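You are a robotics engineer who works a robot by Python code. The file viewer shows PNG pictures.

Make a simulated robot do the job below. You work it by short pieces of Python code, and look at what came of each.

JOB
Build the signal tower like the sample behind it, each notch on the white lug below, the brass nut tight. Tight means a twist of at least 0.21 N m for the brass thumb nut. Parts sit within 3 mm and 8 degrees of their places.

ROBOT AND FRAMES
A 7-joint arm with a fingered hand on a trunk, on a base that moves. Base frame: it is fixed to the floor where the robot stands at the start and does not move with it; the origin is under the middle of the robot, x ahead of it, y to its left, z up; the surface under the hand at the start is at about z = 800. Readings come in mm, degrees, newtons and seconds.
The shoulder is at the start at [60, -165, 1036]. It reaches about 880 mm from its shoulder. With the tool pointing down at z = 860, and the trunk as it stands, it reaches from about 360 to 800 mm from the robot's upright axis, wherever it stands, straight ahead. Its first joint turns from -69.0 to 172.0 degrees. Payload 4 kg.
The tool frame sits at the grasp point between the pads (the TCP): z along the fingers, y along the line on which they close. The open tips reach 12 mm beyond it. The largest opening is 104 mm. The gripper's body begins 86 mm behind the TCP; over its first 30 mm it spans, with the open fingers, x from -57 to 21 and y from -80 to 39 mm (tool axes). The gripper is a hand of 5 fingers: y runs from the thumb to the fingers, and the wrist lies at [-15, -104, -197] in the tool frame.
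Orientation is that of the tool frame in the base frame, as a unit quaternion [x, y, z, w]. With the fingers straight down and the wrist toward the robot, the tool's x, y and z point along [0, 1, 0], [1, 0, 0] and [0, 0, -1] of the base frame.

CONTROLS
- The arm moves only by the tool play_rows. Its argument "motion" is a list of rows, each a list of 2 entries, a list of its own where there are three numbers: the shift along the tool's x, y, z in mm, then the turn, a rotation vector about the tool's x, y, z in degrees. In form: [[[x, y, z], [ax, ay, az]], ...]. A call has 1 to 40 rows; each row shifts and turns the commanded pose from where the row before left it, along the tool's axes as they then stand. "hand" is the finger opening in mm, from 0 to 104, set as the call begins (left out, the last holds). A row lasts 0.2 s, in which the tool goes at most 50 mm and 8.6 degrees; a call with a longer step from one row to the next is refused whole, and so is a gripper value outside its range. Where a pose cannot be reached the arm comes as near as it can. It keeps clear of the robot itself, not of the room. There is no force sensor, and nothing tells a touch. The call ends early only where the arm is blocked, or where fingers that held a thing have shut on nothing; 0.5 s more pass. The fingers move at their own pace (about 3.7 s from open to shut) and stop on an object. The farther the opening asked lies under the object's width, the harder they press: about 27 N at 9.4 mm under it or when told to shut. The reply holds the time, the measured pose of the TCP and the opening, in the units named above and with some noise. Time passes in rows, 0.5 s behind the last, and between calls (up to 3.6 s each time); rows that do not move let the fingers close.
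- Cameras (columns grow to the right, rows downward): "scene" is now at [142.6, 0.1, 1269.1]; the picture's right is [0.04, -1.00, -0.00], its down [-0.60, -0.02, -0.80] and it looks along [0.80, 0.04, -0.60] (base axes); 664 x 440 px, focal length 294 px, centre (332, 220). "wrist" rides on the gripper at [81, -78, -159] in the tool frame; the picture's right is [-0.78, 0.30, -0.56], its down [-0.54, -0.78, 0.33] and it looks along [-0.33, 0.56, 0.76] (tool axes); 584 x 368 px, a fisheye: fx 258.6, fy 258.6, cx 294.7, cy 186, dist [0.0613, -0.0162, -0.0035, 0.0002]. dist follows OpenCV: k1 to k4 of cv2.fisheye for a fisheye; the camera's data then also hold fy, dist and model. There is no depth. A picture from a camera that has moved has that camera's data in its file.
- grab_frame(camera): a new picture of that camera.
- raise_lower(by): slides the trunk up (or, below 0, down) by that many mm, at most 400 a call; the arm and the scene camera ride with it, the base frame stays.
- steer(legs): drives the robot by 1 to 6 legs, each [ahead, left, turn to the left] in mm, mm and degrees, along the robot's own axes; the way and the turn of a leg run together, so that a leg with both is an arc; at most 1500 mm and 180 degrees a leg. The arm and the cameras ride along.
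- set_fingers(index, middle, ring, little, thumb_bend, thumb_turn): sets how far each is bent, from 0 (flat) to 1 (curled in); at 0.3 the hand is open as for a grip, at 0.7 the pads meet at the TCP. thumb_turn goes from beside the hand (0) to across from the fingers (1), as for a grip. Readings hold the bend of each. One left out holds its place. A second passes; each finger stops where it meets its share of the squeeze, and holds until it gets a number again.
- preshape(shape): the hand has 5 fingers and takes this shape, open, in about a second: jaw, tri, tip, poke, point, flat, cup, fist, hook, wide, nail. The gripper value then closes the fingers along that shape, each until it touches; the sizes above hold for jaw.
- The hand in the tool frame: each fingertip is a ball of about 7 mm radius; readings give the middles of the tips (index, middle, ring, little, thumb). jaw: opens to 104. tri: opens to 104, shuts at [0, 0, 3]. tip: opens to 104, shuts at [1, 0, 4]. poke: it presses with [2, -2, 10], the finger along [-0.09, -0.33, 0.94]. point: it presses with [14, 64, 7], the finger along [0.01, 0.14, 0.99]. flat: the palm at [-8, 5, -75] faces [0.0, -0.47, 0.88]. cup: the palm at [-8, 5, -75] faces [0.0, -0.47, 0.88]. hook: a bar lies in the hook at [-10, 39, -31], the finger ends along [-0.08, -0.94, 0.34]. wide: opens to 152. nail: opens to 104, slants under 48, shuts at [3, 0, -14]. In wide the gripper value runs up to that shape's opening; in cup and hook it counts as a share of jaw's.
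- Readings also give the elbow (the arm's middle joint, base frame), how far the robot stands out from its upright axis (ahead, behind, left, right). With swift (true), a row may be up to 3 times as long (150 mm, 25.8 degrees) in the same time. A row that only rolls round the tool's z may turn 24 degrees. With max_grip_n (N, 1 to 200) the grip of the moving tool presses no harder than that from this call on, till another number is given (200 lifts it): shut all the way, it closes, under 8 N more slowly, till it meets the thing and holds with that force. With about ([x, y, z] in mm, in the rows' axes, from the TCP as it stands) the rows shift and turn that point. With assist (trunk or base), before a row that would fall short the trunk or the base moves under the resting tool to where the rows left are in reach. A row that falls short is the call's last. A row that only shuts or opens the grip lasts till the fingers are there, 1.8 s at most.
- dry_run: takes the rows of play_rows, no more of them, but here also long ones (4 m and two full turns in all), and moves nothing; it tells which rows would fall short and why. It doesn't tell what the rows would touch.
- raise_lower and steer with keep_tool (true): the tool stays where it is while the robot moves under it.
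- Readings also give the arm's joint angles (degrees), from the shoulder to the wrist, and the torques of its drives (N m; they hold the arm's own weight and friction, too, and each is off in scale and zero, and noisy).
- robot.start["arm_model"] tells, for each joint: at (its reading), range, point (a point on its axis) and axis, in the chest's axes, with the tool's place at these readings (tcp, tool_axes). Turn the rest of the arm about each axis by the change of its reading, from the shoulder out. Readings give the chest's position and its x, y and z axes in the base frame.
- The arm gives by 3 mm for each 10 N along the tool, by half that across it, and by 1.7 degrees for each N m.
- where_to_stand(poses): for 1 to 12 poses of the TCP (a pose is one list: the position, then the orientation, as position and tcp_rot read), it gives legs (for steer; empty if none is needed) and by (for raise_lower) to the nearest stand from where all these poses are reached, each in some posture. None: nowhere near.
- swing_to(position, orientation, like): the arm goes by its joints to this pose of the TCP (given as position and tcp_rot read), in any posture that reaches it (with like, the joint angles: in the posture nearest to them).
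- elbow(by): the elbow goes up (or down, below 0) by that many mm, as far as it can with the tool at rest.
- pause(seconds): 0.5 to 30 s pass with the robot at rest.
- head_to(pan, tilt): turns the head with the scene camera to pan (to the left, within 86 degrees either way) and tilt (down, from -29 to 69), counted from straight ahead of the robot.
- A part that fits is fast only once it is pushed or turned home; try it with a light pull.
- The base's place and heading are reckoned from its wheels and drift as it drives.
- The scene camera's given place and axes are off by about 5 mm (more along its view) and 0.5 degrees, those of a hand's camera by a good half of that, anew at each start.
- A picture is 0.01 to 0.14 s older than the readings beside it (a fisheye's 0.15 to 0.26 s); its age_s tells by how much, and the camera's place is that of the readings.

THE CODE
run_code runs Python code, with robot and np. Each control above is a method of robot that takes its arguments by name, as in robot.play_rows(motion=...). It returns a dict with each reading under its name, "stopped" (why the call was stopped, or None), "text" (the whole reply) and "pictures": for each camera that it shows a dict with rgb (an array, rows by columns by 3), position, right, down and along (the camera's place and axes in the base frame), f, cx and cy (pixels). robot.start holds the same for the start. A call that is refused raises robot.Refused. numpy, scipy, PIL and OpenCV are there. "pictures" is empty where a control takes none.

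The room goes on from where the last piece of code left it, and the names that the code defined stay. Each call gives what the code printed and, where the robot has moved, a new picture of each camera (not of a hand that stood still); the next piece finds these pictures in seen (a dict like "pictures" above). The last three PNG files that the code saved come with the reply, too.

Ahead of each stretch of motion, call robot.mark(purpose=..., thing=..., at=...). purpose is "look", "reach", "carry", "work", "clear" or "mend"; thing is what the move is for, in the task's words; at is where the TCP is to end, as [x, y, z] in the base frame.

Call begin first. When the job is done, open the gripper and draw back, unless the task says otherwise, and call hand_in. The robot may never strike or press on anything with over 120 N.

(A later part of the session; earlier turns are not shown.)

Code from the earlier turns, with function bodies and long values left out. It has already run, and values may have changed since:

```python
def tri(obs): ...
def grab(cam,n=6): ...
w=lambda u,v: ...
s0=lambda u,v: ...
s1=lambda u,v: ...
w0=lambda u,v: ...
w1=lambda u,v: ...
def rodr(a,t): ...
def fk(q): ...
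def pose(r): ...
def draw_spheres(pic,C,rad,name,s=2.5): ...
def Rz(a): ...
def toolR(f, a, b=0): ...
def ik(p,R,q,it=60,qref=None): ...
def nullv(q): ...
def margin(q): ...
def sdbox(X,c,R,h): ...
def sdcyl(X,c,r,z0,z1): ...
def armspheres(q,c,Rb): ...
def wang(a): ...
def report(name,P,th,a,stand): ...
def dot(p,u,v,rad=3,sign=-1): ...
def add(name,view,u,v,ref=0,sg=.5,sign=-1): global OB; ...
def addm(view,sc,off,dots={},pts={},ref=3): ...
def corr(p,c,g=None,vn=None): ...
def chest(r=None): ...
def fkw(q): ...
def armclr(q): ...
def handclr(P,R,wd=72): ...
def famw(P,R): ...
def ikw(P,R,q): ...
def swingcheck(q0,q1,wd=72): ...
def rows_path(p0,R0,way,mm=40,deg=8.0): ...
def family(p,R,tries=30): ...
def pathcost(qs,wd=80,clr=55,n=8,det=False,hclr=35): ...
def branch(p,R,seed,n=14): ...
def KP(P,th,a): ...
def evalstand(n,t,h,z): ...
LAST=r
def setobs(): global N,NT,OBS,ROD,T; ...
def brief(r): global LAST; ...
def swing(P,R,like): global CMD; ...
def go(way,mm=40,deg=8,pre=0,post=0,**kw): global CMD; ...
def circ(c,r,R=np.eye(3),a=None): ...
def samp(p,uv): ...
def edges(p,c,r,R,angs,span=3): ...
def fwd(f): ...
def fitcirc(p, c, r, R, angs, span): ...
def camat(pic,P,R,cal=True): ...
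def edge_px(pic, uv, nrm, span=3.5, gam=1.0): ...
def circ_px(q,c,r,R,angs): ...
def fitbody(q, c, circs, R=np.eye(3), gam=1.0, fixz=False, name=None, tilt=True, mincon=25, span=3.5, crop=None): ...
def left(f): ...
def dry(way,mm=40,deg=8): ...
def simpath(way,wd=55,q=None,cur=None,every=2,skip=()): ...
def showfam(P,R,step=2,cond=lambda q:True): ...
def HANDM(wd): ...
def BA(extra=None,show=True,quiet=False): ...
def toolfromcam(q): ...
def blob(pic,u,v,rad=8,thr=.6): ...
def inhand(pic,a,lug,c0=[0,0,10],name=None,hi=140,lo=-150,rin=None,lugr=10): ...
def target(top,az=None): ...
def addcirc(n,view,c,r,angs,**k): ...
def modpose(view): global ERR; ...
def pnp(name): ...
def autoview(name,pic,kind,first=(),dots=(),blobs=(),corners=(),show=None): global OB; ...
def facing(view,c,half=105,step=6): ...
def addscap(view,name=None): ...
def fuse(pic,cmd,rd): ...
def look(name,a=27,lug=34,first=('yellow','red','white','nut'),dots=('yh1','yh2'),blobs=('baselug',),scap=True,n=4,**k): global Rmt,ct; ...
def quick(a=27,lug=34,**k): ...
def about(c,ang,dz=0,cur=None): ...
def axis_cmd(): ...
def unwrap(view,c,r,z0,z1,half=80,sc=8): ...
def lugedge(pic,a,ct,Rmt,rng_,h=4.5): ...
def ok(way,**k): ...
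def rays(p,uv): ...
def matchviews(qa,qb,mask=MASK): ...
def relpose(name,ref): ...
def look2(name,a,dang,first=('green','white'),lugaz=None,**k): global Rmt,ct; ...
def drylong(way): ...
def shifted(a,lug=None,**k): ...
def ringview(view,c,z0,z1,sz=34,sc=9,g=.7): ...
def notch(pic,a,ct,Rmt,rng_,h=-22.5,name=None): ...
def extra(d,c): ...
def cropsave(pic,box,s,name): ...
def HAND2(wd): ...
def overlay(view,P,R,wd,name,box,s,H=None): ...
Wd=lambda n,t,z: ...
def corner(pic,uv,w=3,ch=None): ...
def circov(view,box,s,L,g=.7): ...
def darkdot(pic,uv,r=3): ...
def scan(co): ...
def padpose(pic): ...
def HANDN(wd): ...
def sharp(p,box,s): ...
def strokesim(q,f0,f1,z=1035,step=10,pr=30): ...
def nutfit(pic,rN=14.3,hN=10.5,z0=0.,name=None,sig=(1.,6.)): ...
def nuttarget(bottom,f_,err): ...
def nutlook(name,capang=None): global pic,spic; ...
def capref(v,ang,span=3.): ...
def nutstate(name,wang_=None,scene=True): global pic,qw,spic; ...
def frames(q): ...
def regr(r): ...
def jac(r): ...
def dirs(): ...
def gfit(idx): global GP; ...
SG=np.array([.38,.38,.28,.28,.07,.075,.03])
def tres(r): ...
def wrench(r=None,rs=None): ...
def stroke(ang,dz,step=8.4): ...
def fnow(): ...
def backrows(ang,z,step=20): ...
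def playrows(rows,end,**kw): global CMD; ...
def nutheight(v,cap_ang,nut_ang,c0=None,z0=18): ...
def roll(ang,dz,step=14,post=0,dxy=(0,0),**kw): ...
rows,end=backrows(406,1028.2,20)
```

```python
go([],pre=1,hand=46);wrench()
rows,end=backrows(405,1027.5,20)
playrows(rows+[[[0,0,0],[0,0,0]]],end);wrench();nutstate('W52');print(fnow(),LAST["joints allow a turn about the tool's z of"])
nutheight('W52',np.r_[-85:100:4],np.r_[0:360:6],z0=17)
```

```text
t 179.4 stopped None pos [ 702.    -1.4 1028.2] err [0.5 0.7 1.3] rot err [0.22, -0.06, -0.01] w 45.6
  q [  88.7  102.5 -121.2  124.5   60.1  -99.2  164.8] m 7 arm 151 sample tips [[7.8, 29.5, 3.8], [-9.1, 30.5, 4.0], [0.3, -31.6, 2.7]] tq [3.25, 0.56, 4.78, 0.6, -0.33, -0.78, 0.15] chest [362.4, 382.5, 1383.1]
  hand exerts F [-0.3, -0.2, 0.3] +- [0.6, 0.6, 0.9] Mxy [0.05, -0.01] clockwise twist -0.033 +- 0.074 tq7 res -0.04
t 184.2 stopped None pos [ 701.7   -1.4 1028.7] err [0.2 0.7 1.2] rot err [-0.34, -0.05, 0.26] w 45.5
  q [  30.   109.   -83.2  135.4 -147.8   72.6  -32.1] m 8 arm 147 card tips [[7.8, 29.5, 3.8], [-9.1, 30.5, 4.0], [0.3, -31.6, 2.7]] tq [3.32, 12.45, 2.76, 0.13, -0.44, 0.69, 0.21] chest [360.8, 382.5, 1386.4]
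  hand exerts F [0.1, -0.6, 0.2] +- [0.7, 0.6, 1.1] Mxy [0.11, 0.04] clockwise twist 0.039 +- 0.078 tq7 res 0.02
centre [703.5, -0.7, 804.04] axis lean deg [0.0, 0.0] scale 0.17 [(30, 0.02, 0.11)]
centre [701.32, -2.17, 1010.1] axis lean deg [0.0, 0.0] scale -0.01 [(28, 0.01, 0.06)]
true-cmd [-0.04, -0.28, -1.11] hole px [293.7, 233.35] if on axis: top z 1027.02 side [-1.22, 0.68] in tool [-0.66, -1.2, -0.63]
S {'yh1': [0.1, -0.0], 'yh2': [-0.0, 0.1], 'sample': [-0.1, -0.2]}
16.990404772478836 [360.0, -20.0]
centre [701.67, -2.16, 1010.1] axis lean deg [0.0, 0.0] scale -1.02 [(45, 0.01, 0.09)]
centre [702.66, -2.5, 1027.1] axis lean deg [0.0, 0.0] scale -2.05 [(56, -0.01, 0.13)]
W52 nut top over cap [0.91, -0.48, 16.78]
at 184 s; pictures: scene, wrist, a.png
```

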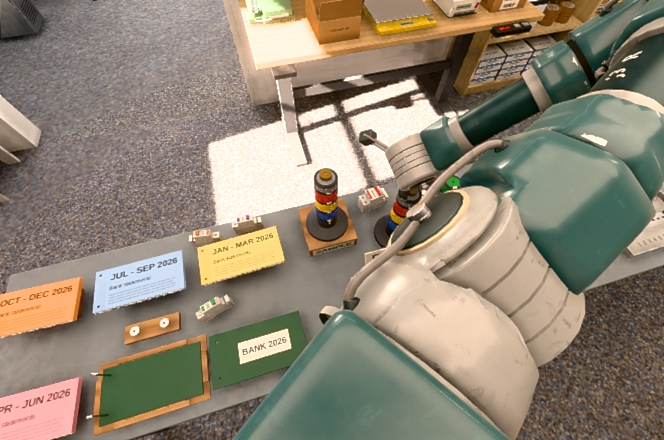

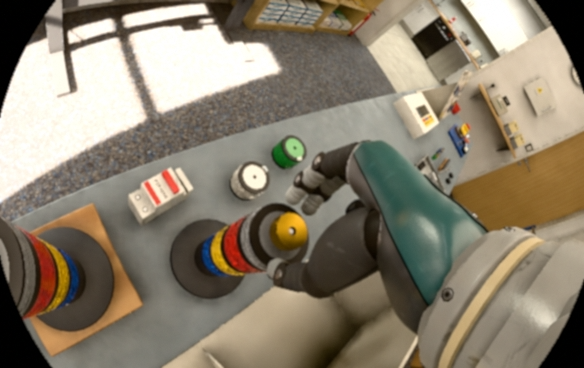

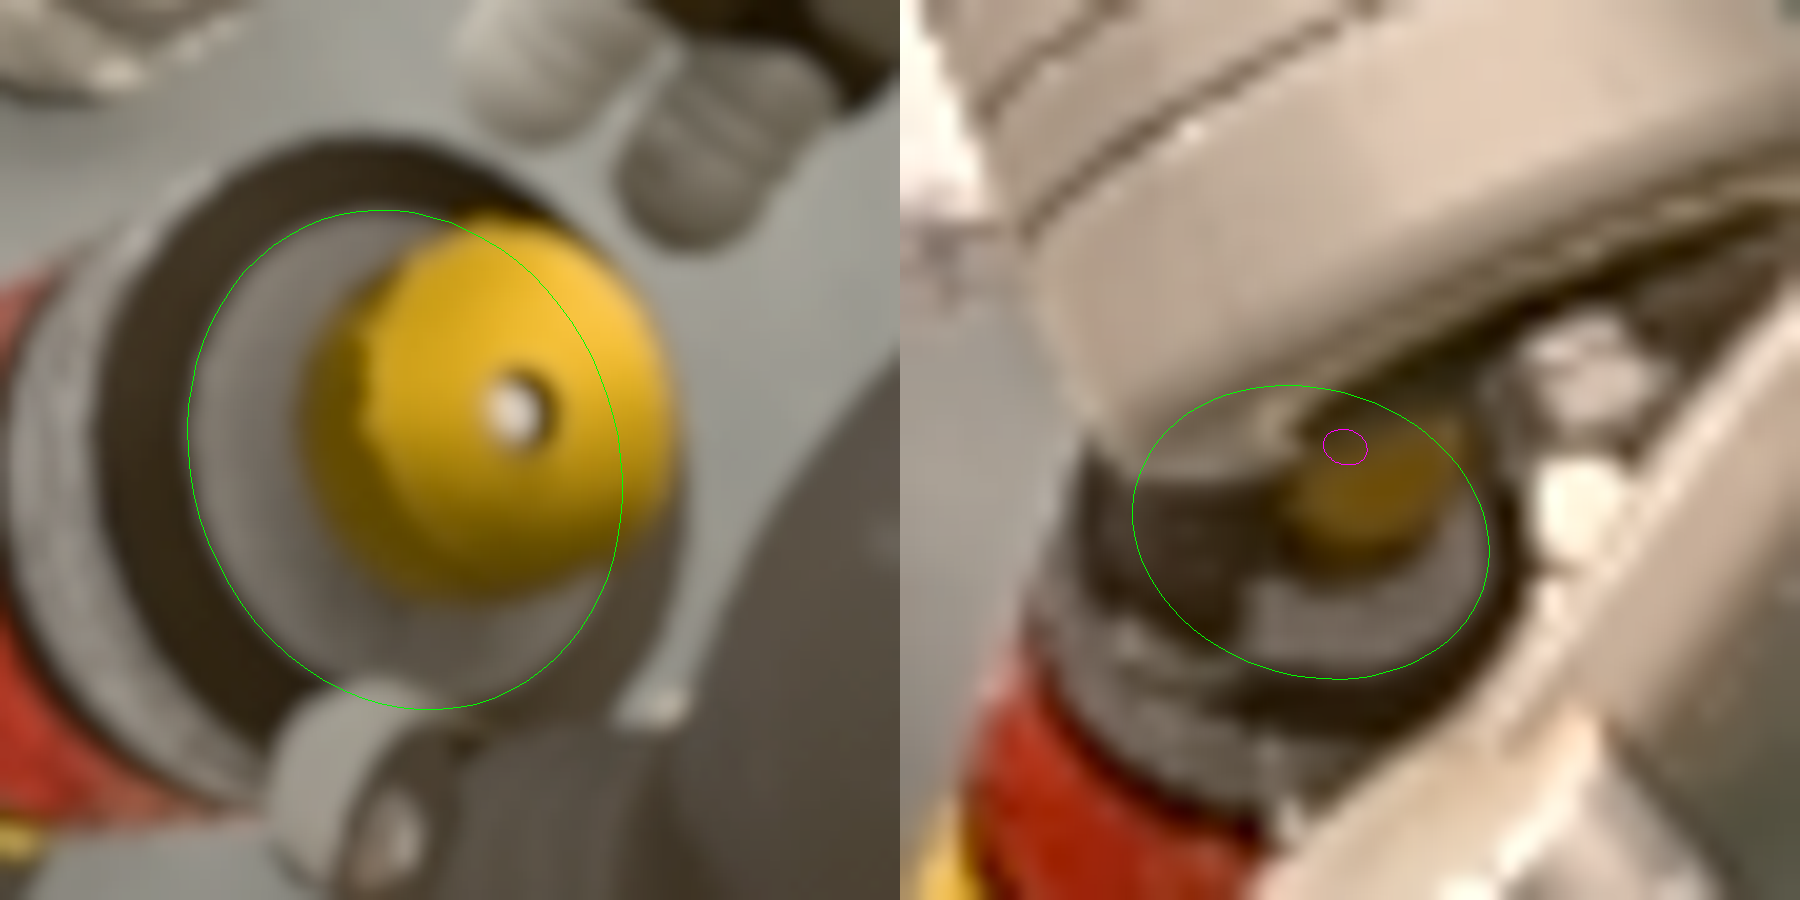

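```python
go([],pre=1,hand=0);wrench()
turned=0
for i in range(5):
    roll(81,-.4,13.6);turned+=81;w=wrench()
    if LAST['stopped'] or -w[5]>.2 or tres(LAST)[6]>.16: break
print('turned',turned,'f',fnow());nutstate('W53')
```

```text
t 186.8 stopped None pos [ 701.1   -1.1 1028. ] err [-0.4  1.   0.5] rot err [-0.11, -0.02, -0.2] w 18.5
  q [  30.   108.9  -83.2  135.3 -147.6   72.5  -32. ] m 8 arm 147 card tips [[9.2, 15.9, 3.7], [-9.5, 13.7, 3.9], [-0.2, -18.3, 2.4]] tq [3.61, 11.66, 3.72, -0.12, -0.97, 0.46, 0.27] chest [360.6, 382.7, 1386.7]
  hand exerts F [2.6, -0.3, -1.5] +- [0.7, 0.6, 1.1] Mxy [0.01, -0.02] clockwise twist -0.022 +- 0.078 tq7 res 0.08
t 188.4 stopped None pos [ 702.3   -0.4 1027.5] err [0.8 1.7 0.4] rot err [0.12, 0.19, 0.25] w 17.1
  q [ 38.1  97.9 -73.5 111.8 -92.   91.8   8.1] m 23 arm 154 sample tips [[9.2, 15.9, 3.7], [-9.2, 14.2, 3.6], [-0.5, -17.1, 2.7]] tq [5.9, 10.58, 4.9, -1.79, -0.79, -0.12, 0.24] chest [361.0, 382.9, 1386.7]
  hand exerts F [4.1, -1.5, -5.4] +- [0.6, 0.6, 0.8] Mxy [-0.02, 0.08] clockwise twist 0.045 +- 0.069 tq7 res 0.05
t 190.0 stopped None pos [ 701.8   -1.1 1027.1] err [0.3 1.  0.4] rot err [0.07, 0.14, 0.18] w 17.4
  q [ 42.  105.  -84.7  95.7 -46.7  71.6  43.5] m 42 arm 189 rod tips [[8.0, 16.8, 3.3], [-9.0, 14.3, 4.3], [1.2, -18.1, 3.5]] tq [2.57, 12.34, 3.8, -2.34, -0.3, 0.21, 0.21] chest [361.1, 383.6, 1384.5]
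  hand exerts F [-0.0, -2.1, -4.0] +- [0.6, 0.5, 0.7] Mxy [-0.03, 0.0] clockwise twist 0.024 +- 0.067 tq7 res 0.02
t 191.5 stopped None pos [ 702.    -2.2 1027. ] err [ 0.5 -0.1  0.7] rot err [0.17, -0.2, 0.11] w 17.4
  q [  47.6  120.9 -104.6  111.6   -6.2   23.3   67.8] m 26 arm 154 card tips [[8.2, 15.6, 4.3], [-9.0, 14.3, 4.3], [-0.5, -18.4, 3.2]] tq [-0.21, 9.56, 3.01, -1.12, 0.01, 0.1, 0.14] chest [359.2, 382.4, 1384.2]
  hand exerts F [0.2, 0.3, -4.1] +- [0.7, 0.6, 1.0] Mxy [-0.03, -0.05] clockwise twist 0.023 +- 0.077 tq7 res -0.05
t 193.0 stopped None pos [ 700.9   -2.4 1026.5] err [-0.6 -0.3  0.6] rot err [0.0, 0.0, -0.17] w 17.3
  q [  73.9  124.6 -121.   135.2   14.5  -52.   103. ] m 8 arm 133 card tips [[8.2, 15.6, 4.3], [-9.0, 14.3, 4.3], [-1.3, -18.4, 3.4]] tq [-0.84, 2.92, 3.33, 0.38, -0.62, -0.04, 0.28] chest [359.6, 382.6, 1384.2]
  hand exerts F [2.3, -0.2, -6.2] +- [0.8, 0.6, 1.3] Mxy [-0.04, -0.03] clockwise twist 0.112 +- 0.079 tq7 res 0.09
t 194.6 stopped None pos [ 700.9   -2.  1026.2] err [-0.6  0.1  0.7] rot err [-0.22, 0.06, 0.13] w 17.1
  q [  91.8  102.6 -124.2  124.2   59.4  -99.7  164.6] m 7 arm 149 sample tips [[7.9, 16.3, 3.0], [-9.0, 14.3, 4.3], [-1.3, -18.4, 3.4]] tq [4.19, -0.22, 4.47, -0.09, -0.92, -0.24, 0.29] chest [362.6, 383.0, 1384.1]
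  hand exerts F [2.2, -1.7, -4.1] +- [0.6, 0.6, 0.9] Mxy [-0.0, -0.1] clockwise twist -0.024 +- 0.075 tq7 res 0.10
turned 405 f -28.009595227521164
centre [701.94, -1.89, 804.04] axis lean deg [0.0, 0.0] scale 0.59 [(30, -0.0, 0.15)]
centre [700.49, -1.91, 1010.1] axis lean deg [0.0, 0.0] scale -0.71 [(28, 0.01, 0.05)]
true-cmd [0.43, -0.47, -0.78] hole px [292.46, 230.05] if on axis: top z 1024.62 side [0.57, -1.82] in tool [0.93, 1.03, 0.09]
S {'yh1': [-0.1, 0.2], 'yh2': [0.1, -0.1], 'sample': [0.1, -0.2]}
at 195 s; pictures: scene, wrist, a.png
```

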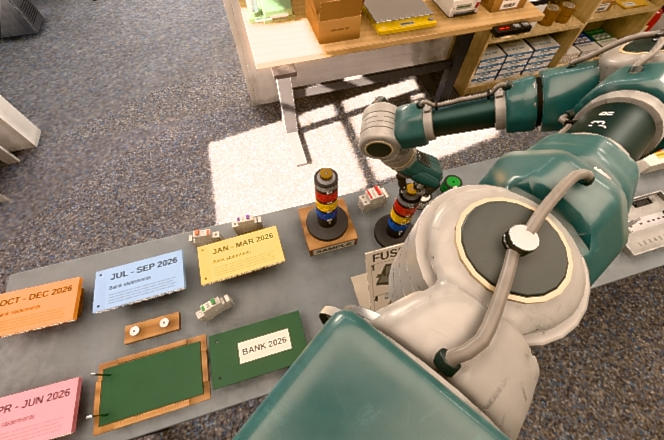

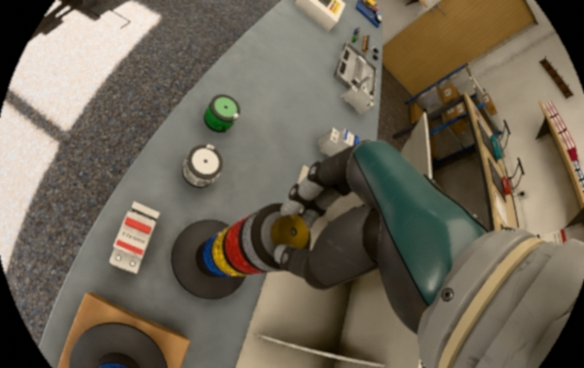

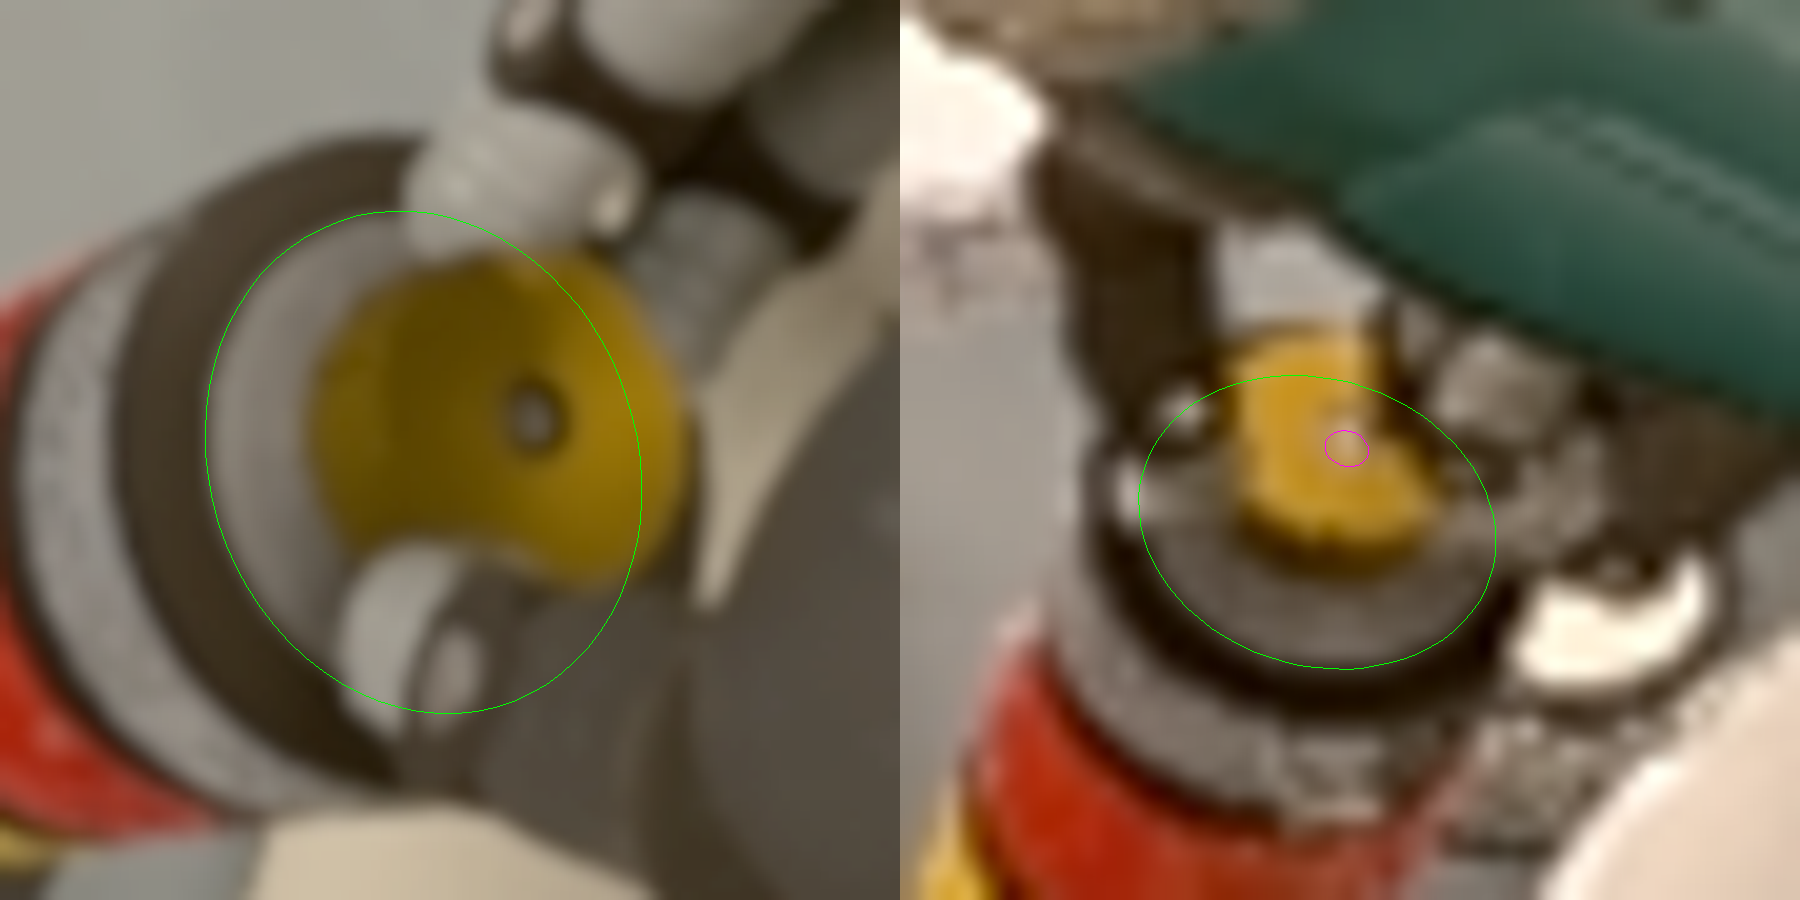

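```python
go([],pre=1,hand=46);wrench()
rows,end=backrows(405,1026.2,20)
playrows(rows+[[[0,0,0],[0,0,0]]],end);wrench();nutstate('W54');print(fnow(),LAST["joints allow a turn about the tool's z of"])
nutheight('W54',np.r_[-85:100:4],np.r_[0:360:6],z0=16)
```

```text
t 196.7 stopped None pos [ 700.7   -2.2 1023.9] err [-0.8 -0.1 -1.6] rot err [-0.03, -0.11, -0.01] w 47.0
  q [  91.6  102.4 -124.5  124.2   59.4  -99.3  165. ] m 7 arm 149 sample tips [[8.4, 30.1, 4.3], [-9.4, 29.5, 3.7], [-0.4, -30.3, 2.5]] tq [3.03, 0.46, 4.34, 0.64, -0.44, -0.65, 0.24] chest [362.8, 382.3, 1385.5]
  hand exerts F [-0.5, -0.9, -1.6] +- [0.6, 0.6, 0.9] Mxy [0.02, -0.14] clockwise twist -0.019 +- 0.074 tq7 res 0.05
t 201.6 stopped None pos [ 701.1   -0.7 1024.8] err [-0.4  1.4 -1.4] rot err [0.06, 0.36, 0.03] w 46.9
  q [  33.4  108.7  -86.   135.1 -147.5   72.8  -33.3] m 8 arm 145 card tips [[8.4, 30.1, 4.3], [-9.4, 29.5, 3.7], [0.3, -31.6, 3.3]] tq [3.33, 11.01, 3.65, 0.13, -0.44, 0.71, 0.22] chest [362.9, 382.2, 1385.7]
  hand exerts F [1.1, 0.3, 0.3] +- [0.7, 0.6, 1.1] Mxy [-0.03, 0.21] clockwise twist 0.160 +- 0.077 tq7 res 0.03
centre [703.99, -1.45, 804.04] axis lean deg [0.0, 0.0] scale -0.20 [(30, 0.0, 0.1)]
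centre [701.78, -2.77, 1010.1] axis lean deg [0.0, 0.0] scale 0.37 [(28, 0.0, 0.04)]
true-cmd [-0.59, 0.21, -2.24] hole px [295.04, 233.36] if on axis: top z 1026.05 side [-2.11, 1.21] in tool [-0.99, -1.34, -2.08]
S {'yh1': [0.1, -0.0], 'yh2': [-0.1, 0.1], 'sample': [-0.1, -0.3]}
16.990404772478836 [360.0, -20.0]
centre [701.73, -2.09, 1010.1] axis lean deg [0.0, 0.0] scale -1.08 [(45, -0.0, 0.05)]
centre [702.69, -2.4, 1026.1] axis lean deg [0.0, 0.0] scale -1.87 [(60, -0.0, 0.1)]
W54 nut top over cap [0.87, -0.47, 15.75]
at 202 s; pictures: scene, wrist, a.png
```

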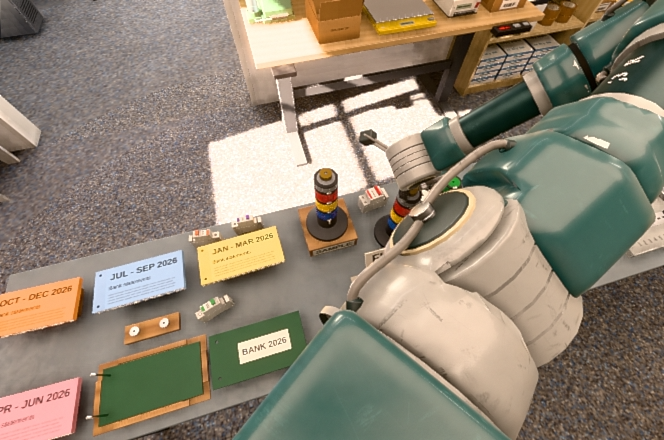

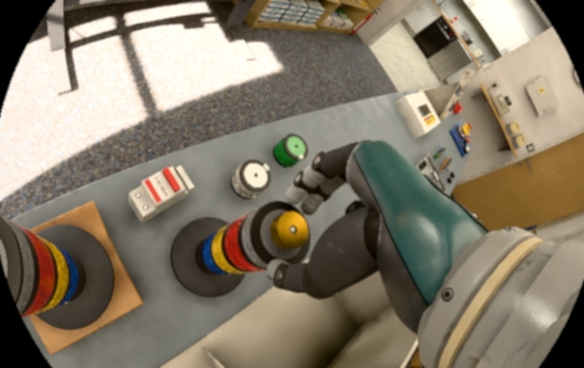

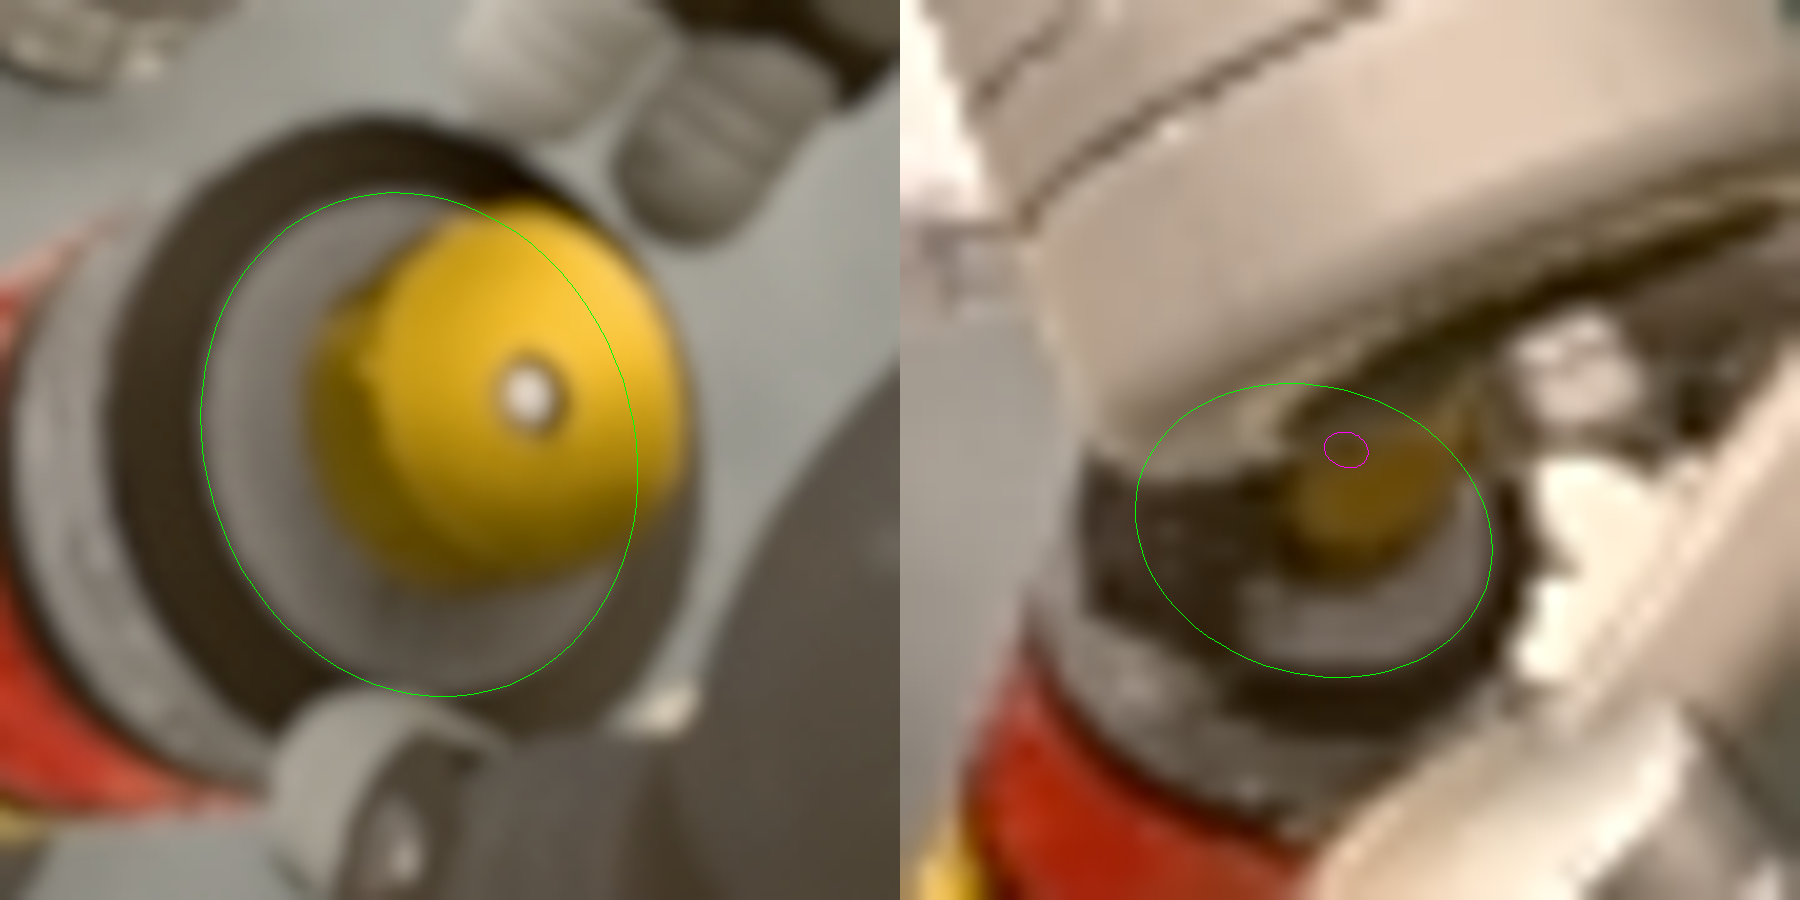

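```python
def wrench(r=None,rs=None,pm=.06):
    rs=rs or [r or LAST];A_=np.vstack([jac(r).T/SG[:,None] for r in rs]+[np.diag(1/np.array([15,15,20,pm,pm,1.]))]);b_=np.r_[np.concatenate([tres(r)/SG for r in rs]),np.zeros(6)]
    w=np.linalg.lstsq(A_,b_,rcond=None)[0];sd=np.sqrt(np.diag(np.linalg.inv(A_.T@A_)))
    print('  hand exerts F',w[:3].round(1).tolist(),'Mxy',w[3:5].round(2).tolist(),'clockwise twist %.3f +- %.3f'%(-w[5],sd[5]),'tq7 res %.2f'%tres(rs[-1])[6]);return w
go([],pre=1,hand=0);wrench()
turned=0
for i in range(5):
    roll(45,-.2,11.5);turned+=45;w=wrench()
    if LAST['stopped'] or -w[5]>.17: break
print('turned',turned,'f',fnow());nutstate('W55')
```

```text
t 204.2 stopped None pos [ 700.7   -0.9 1024.9] err [-0.8  1.2 -1.3] rot err [0.29, 0.39, -0.2] w 19.1
  q [  33.5  108.7  -85.9  135.  -147.3   72.8  -33.3] m 9 arm 145 card tips [[8.9, 16.0, 3.8], [-9.1, 15.3, 3.7], [0.8, -18.2, 3.6]] tq [4.23, 11.73, 4.27, -0.3, -1.14, 0.63, 0.36] chest [361.7, 382.3, 1385.0]
  hand exerts F [3.2, -0.4, 0.4] Mxy [0.0, -0.0] clockwise twist 0.059 +- 0.047 tq7 res 0.17
t 205.4 stopped None pos [ 701.5   -0.4 1024.7] err [ 0.   1.7 -1.3] rot err [-0.08, 0.14, 0.13] w 16.6
  q [  39.2  100.1  -78.8  124.2 -115.2   90.1  -10.3] m 19 arm 153 sample tips [[8.9, 16.0, 3.8], [-9.1, 15.3, 3.7], [-2.1, -16.7, 3.2]] tq [6.7, 11.61, 5.26, -0.89, -1.15, 0.39, 0.38] chest [362.1, 382.6, 1385.7]
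  hand exerts F [4.4, -0.9, 0.0] Mxy [0.01, -0.01] clockwise twist 0.067 +- 0.047 tq7 res 0.19
t 206.6 stopped None pos [ 701.4   -1.6 1025.4] err [-0.1  0.5 -0.4] rot err [0.04, 0.25, 0.16] w 17.1
  q [ 41.3  97.5 -76.3 108.7 -87.1  91.6  12.7] m 23 arm 155 sample tips [[7.6, 16.3, 4.1], [-9.1, 15.3, 3.7], [-1.5, -17.4, 3.7]] tq [5.52, 11.91, 4.56, -1.45, -0.35, 0.43, 0.35] chest [362.1, 382.1, 1385.7]
  hand exerts F [1.6, -1.6, -2.3] Mxy [0.02, -0.0] clockwise twist 0.173 +- 0.047 tq7 res 0.16
turned 90 f -73.00959522752117
centre [701.74, -2.26, 804.04] axis lean deg [0.0, 0.0] scale 1.05 [(30, -0.01, 0.11)]
centre [699.08, -1.28, 1010.1] axis lean deg [0.0, 0.0] scale 0.31 [(28, -0.0, 0.04)]
true-cmd [0.33, 0.52, -3.84] hole px [295.86, 230.75] if on axis: top z 1025.98 side [0.24, 0.45] in tool [0.09, -0.06, -4.02]
S {'yh1': [0.1, -0.1], 'yh2': [-0.1, 0.1], 'sample': [-0.2, -0.3]}
at 207 s; pictures: scene, wrist, a.png
```

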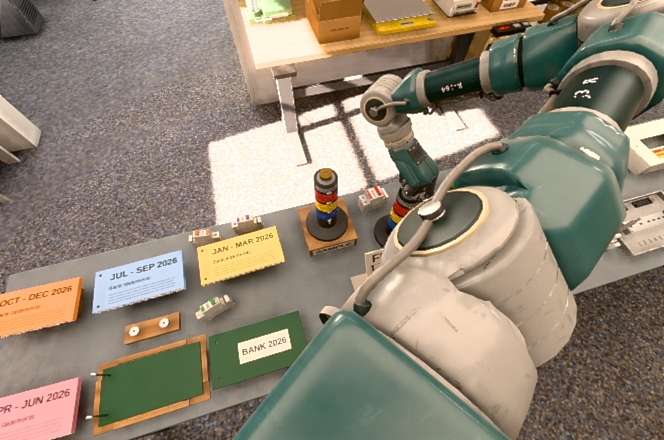

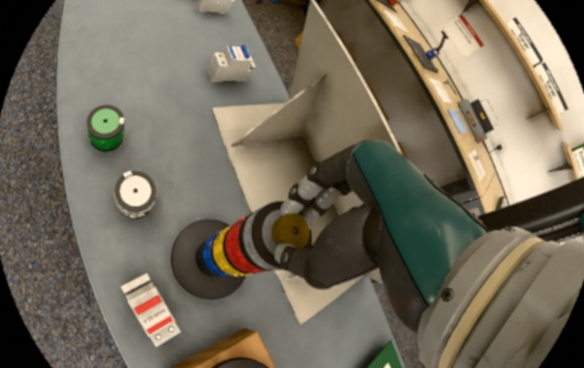

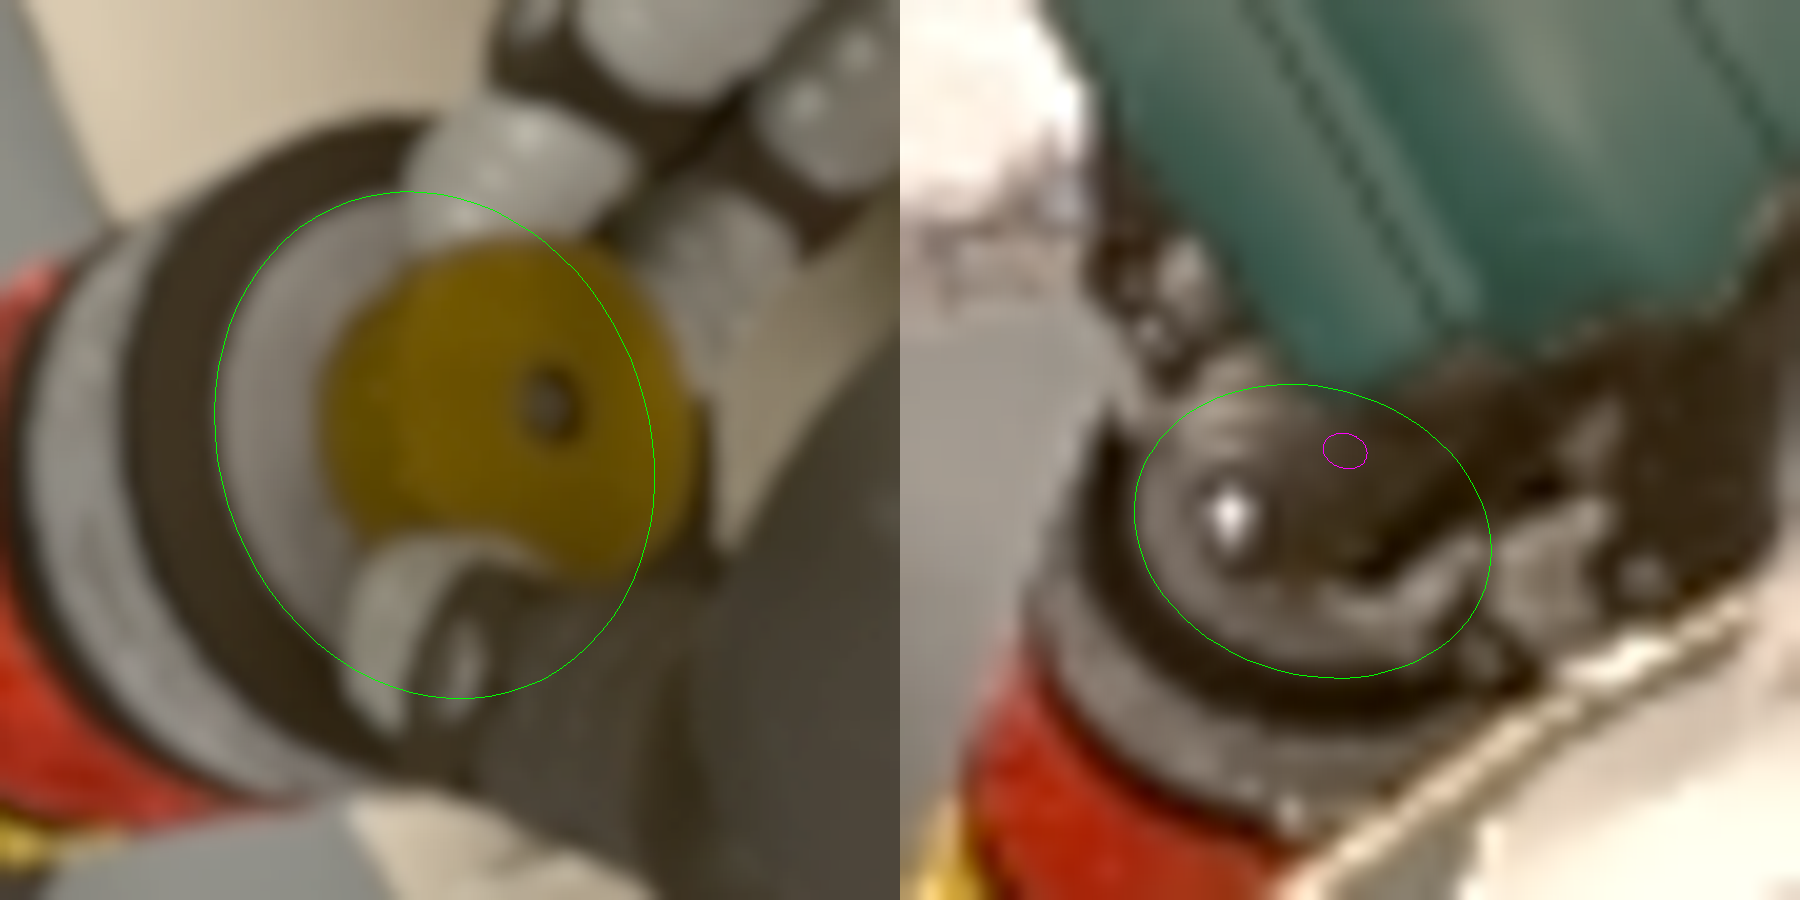

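```python
for i in range(3):
    roll(25,0,8.4);turned+=25;w=wrench()
    if LAST['stopped'] or -w[5]>.34: break
print('turned',turned,'f',fnow());nutstate('W56')
```

```text
t 207.6 stopped None pos [ 701.5   -1.9 1025.2] err [ 0.   0.2 -0.6] rot err [0.24, -0.1, -0.02] w 17.1
  q [ 47.8  98.7 -82.9 101.6 -73.2  87.9  24.4] m 27 arm 179 sample tips [[7.6, 16.3, 4.1], [-9.1, 15.3, 3.7], [-1.9, -17.2, 2.6]] tq [4.98, 9.62, 4.81, -1.08, 0.04, 0.24, 0.31] chest [361.2, 381.4, 1386.4]
  hand exerts F [1.2, -0.1, -3.2] Mxy [-0.03, 0.01] clockwise twist 0.169 +- 0.046 tq7 res 0.12
t 208.7 stopped None pos [ 700.9   -2.2 1025.5] err [-0.6 -0.1 -0.3] rot err [0.26, 0.01, 0.4] w 17.2
  q [ 46.6 101.4 -84.6  97.1 -59.7  80.8  35.1] m 34 arm 185 rod tips [[7.6, 16.3, 4.1], [-9.1, 15.3, 3.7], [-2.4, -16.7, 2.8]] tq [4.79, 10.79, 5.64, -1.76, 0.64, 0.28, 0.26] chest [361.5, 381.5, 1386.3]
  hand exerts F [1.8, 0.7, 0.2] Mxy [0.03, 0.01] clockwise twist 0.199 +- 0.046 tq7 res 0.07
t 209.8 stopped None pos [ 700.8   -1.9 1025.3] err [-0.7  0.2 -0.5] rot err [0.22, 0.06, 0.31] w 16.7
  q [ 45.6 105.4 -88.2  95.7 -46.   70.6  44.8] m 41 arm 190 rod tips [[7.2, 15.1, 3.2], [-9.2, 17.1, 4.0], [-3.5, -18.6, 2.7]] tq [3.55, 12.08, 4.43, -2.05, 0.55, 0.07, 0.34] chest [361.2, 381.6, 1386.4]
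  hand exerts F [1.1, -0.4, -1.5] Mxy [0.03, -0.03] clockwise twist 0.302 +- 0.045 tq7 res 0.15
turned 165 f -148.00959522752117
centre [700.79, -2.74, 804.04] axis lean deg [0.0, 0.0] scale 0.22 [(30, -0.01, 0.11)]
centre [700.68, -0.45, 1010.1] axis lean deg [0.0, 0.0] scale 0.85 [(28, -0.0, 0.05)]
true-cmd [1.14, -0.44, -2.28] hole px [296.61, 235.36] if on axis: top z 1026.17 side [4.36, -1.16] in tool [-2.52, -2.41, -2.66]
S {'yh1': [0.1, 0.0], 'yh2': [-0.1, 0.1], 'sample': [0.0, -0.4]}
at 210 s; pictures: scene, wrist, a.png
```

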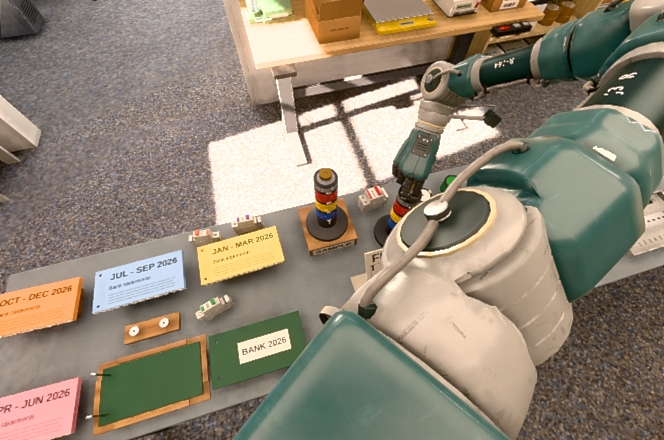

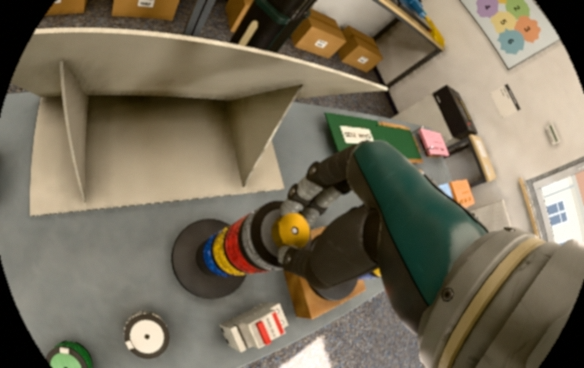

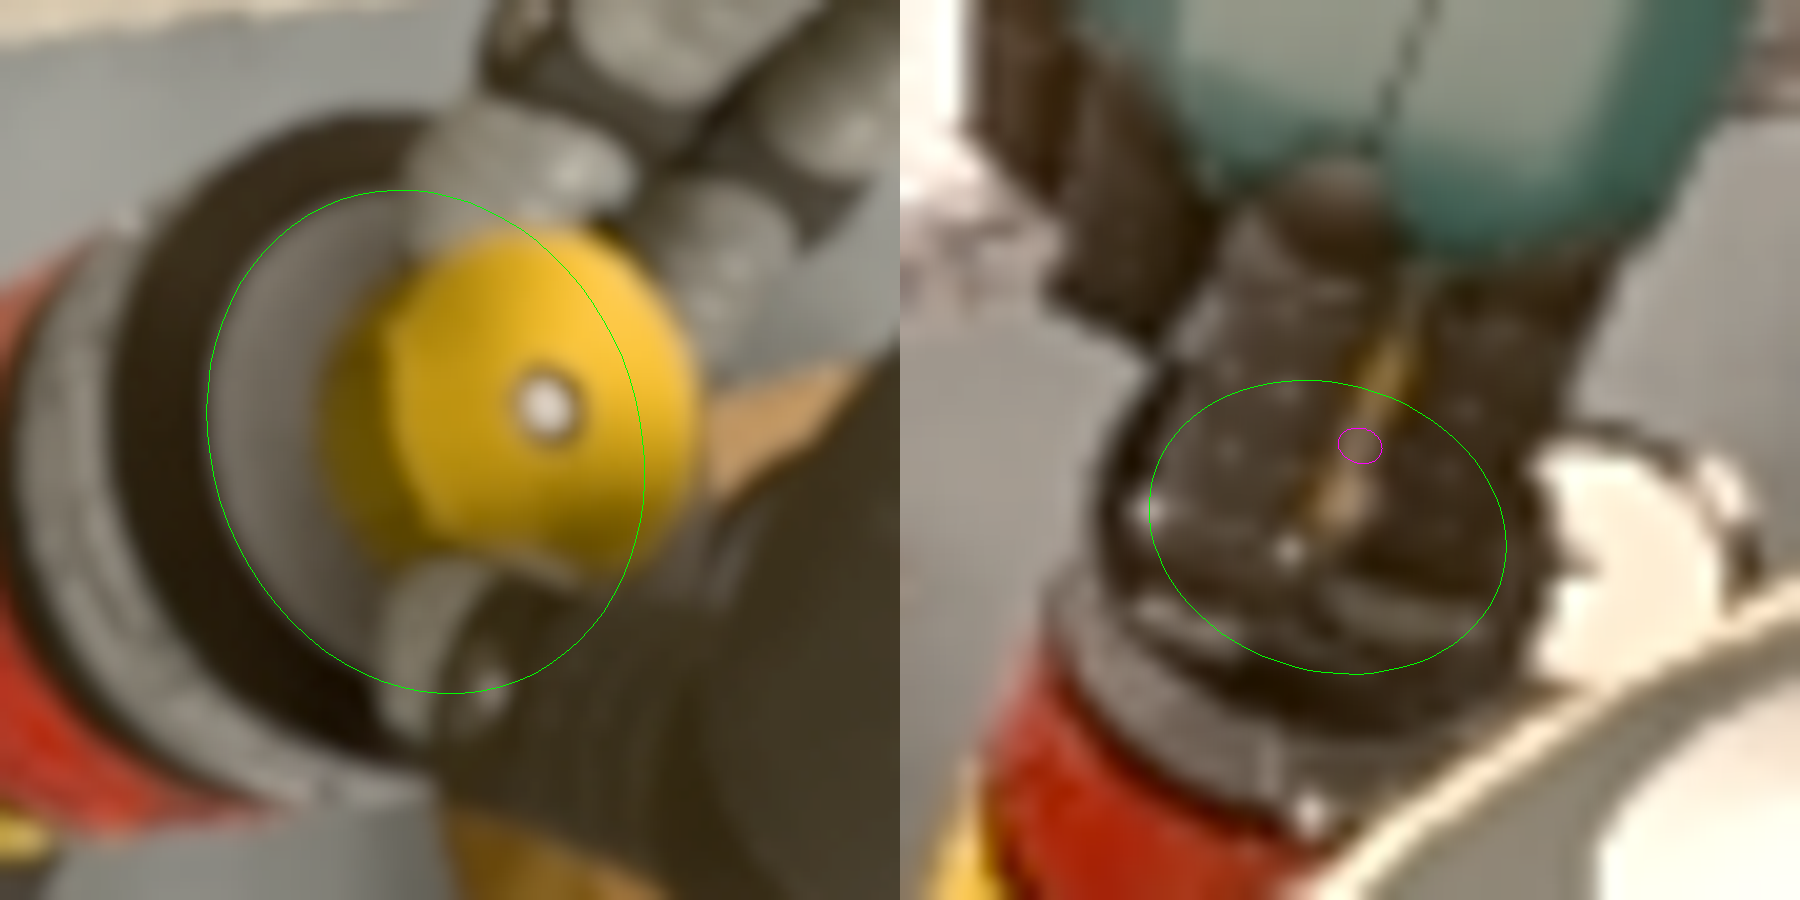

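```python
for i in range(2):
    roll(25,0,8.4);turned+=25;w=wrench()
    if LAST['stopped'] or -w[5]>.36: break
print('turned',turned,'f',fnow());nutstate('W57')
```

```text
t 210.8 stopped None pos [ 703.5   -1.4 1024.5] err [ 2.   0.7 -1.3] rot err [0.33, 0.25, 0.35] w 16.9
  q [ 45.2 110.  -93.2  97.5 -32.8  58.2  53.4] m 37 arm 194 rod tips [[9.2, 16.7, 4.8], [-8.5, 13.9, 3.9], [1.7, -18.7, 2.6]] tq [2.06, 12.94, 3.09, -2.39, 0.1, 0.36, 0.36] chest [362.1, 382.6, 1385.2]
  hand exerts F [-1.3, -2.1, -1.1] Mxy [0.01, -0.02] clockwise twist 0.216 +- 0.046 tq7 res 0.17
t 211.9 stopped None pos [ 703.    -3.6 1024.3] err [ 1.5 -1.5 -1.5] rot err [0.13, 0.1, 0.4] w 16.3
  q [  48.   115.3 -100.   102.6  -22.4   43.6   62.8] m 31 arm 174 card tips [[9.6, 15.6, 2.6], [-9.0, 11.5, 3.7], [-3.4, -16.8, 1.9]] tq [0.62, 11.52, 2.58, -0.18, 0.45, 1.16, 0.52] chest [362.7, 381.6, 1386.3]
  hand exerts F [-4.1, 1.4, 1.1] Mxy [-0.0, -0.02] clockwise twist 0.233 +- 0.046 tq7 res 0.33
turned 215 f 161.99040477247885
centre [699.56, -3.16, 804.04] axis lean deg [0.0, 0.0] scale 0.43 [(30, -0.0, 0.11)]
centre [699.94, -1.54, 1010.1] axis lean deg [0.0, 0.0] scale -0.41 [(28, -0.0, 0.03)]
true-cmd [2.58, -1.4, -0.51] hole px [291.35, 228.93] if on axis: top z 1026.50 side [-0.06, 0.11] in tool [2.8, 0.7, -1.2]
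S {'yh1': [0.1, -0.1], 'yh2': [-0.0, 0.1], 'sample': [-0.2, -0.2]}
at 212 s; pictures: scene, wrist, a.png
```

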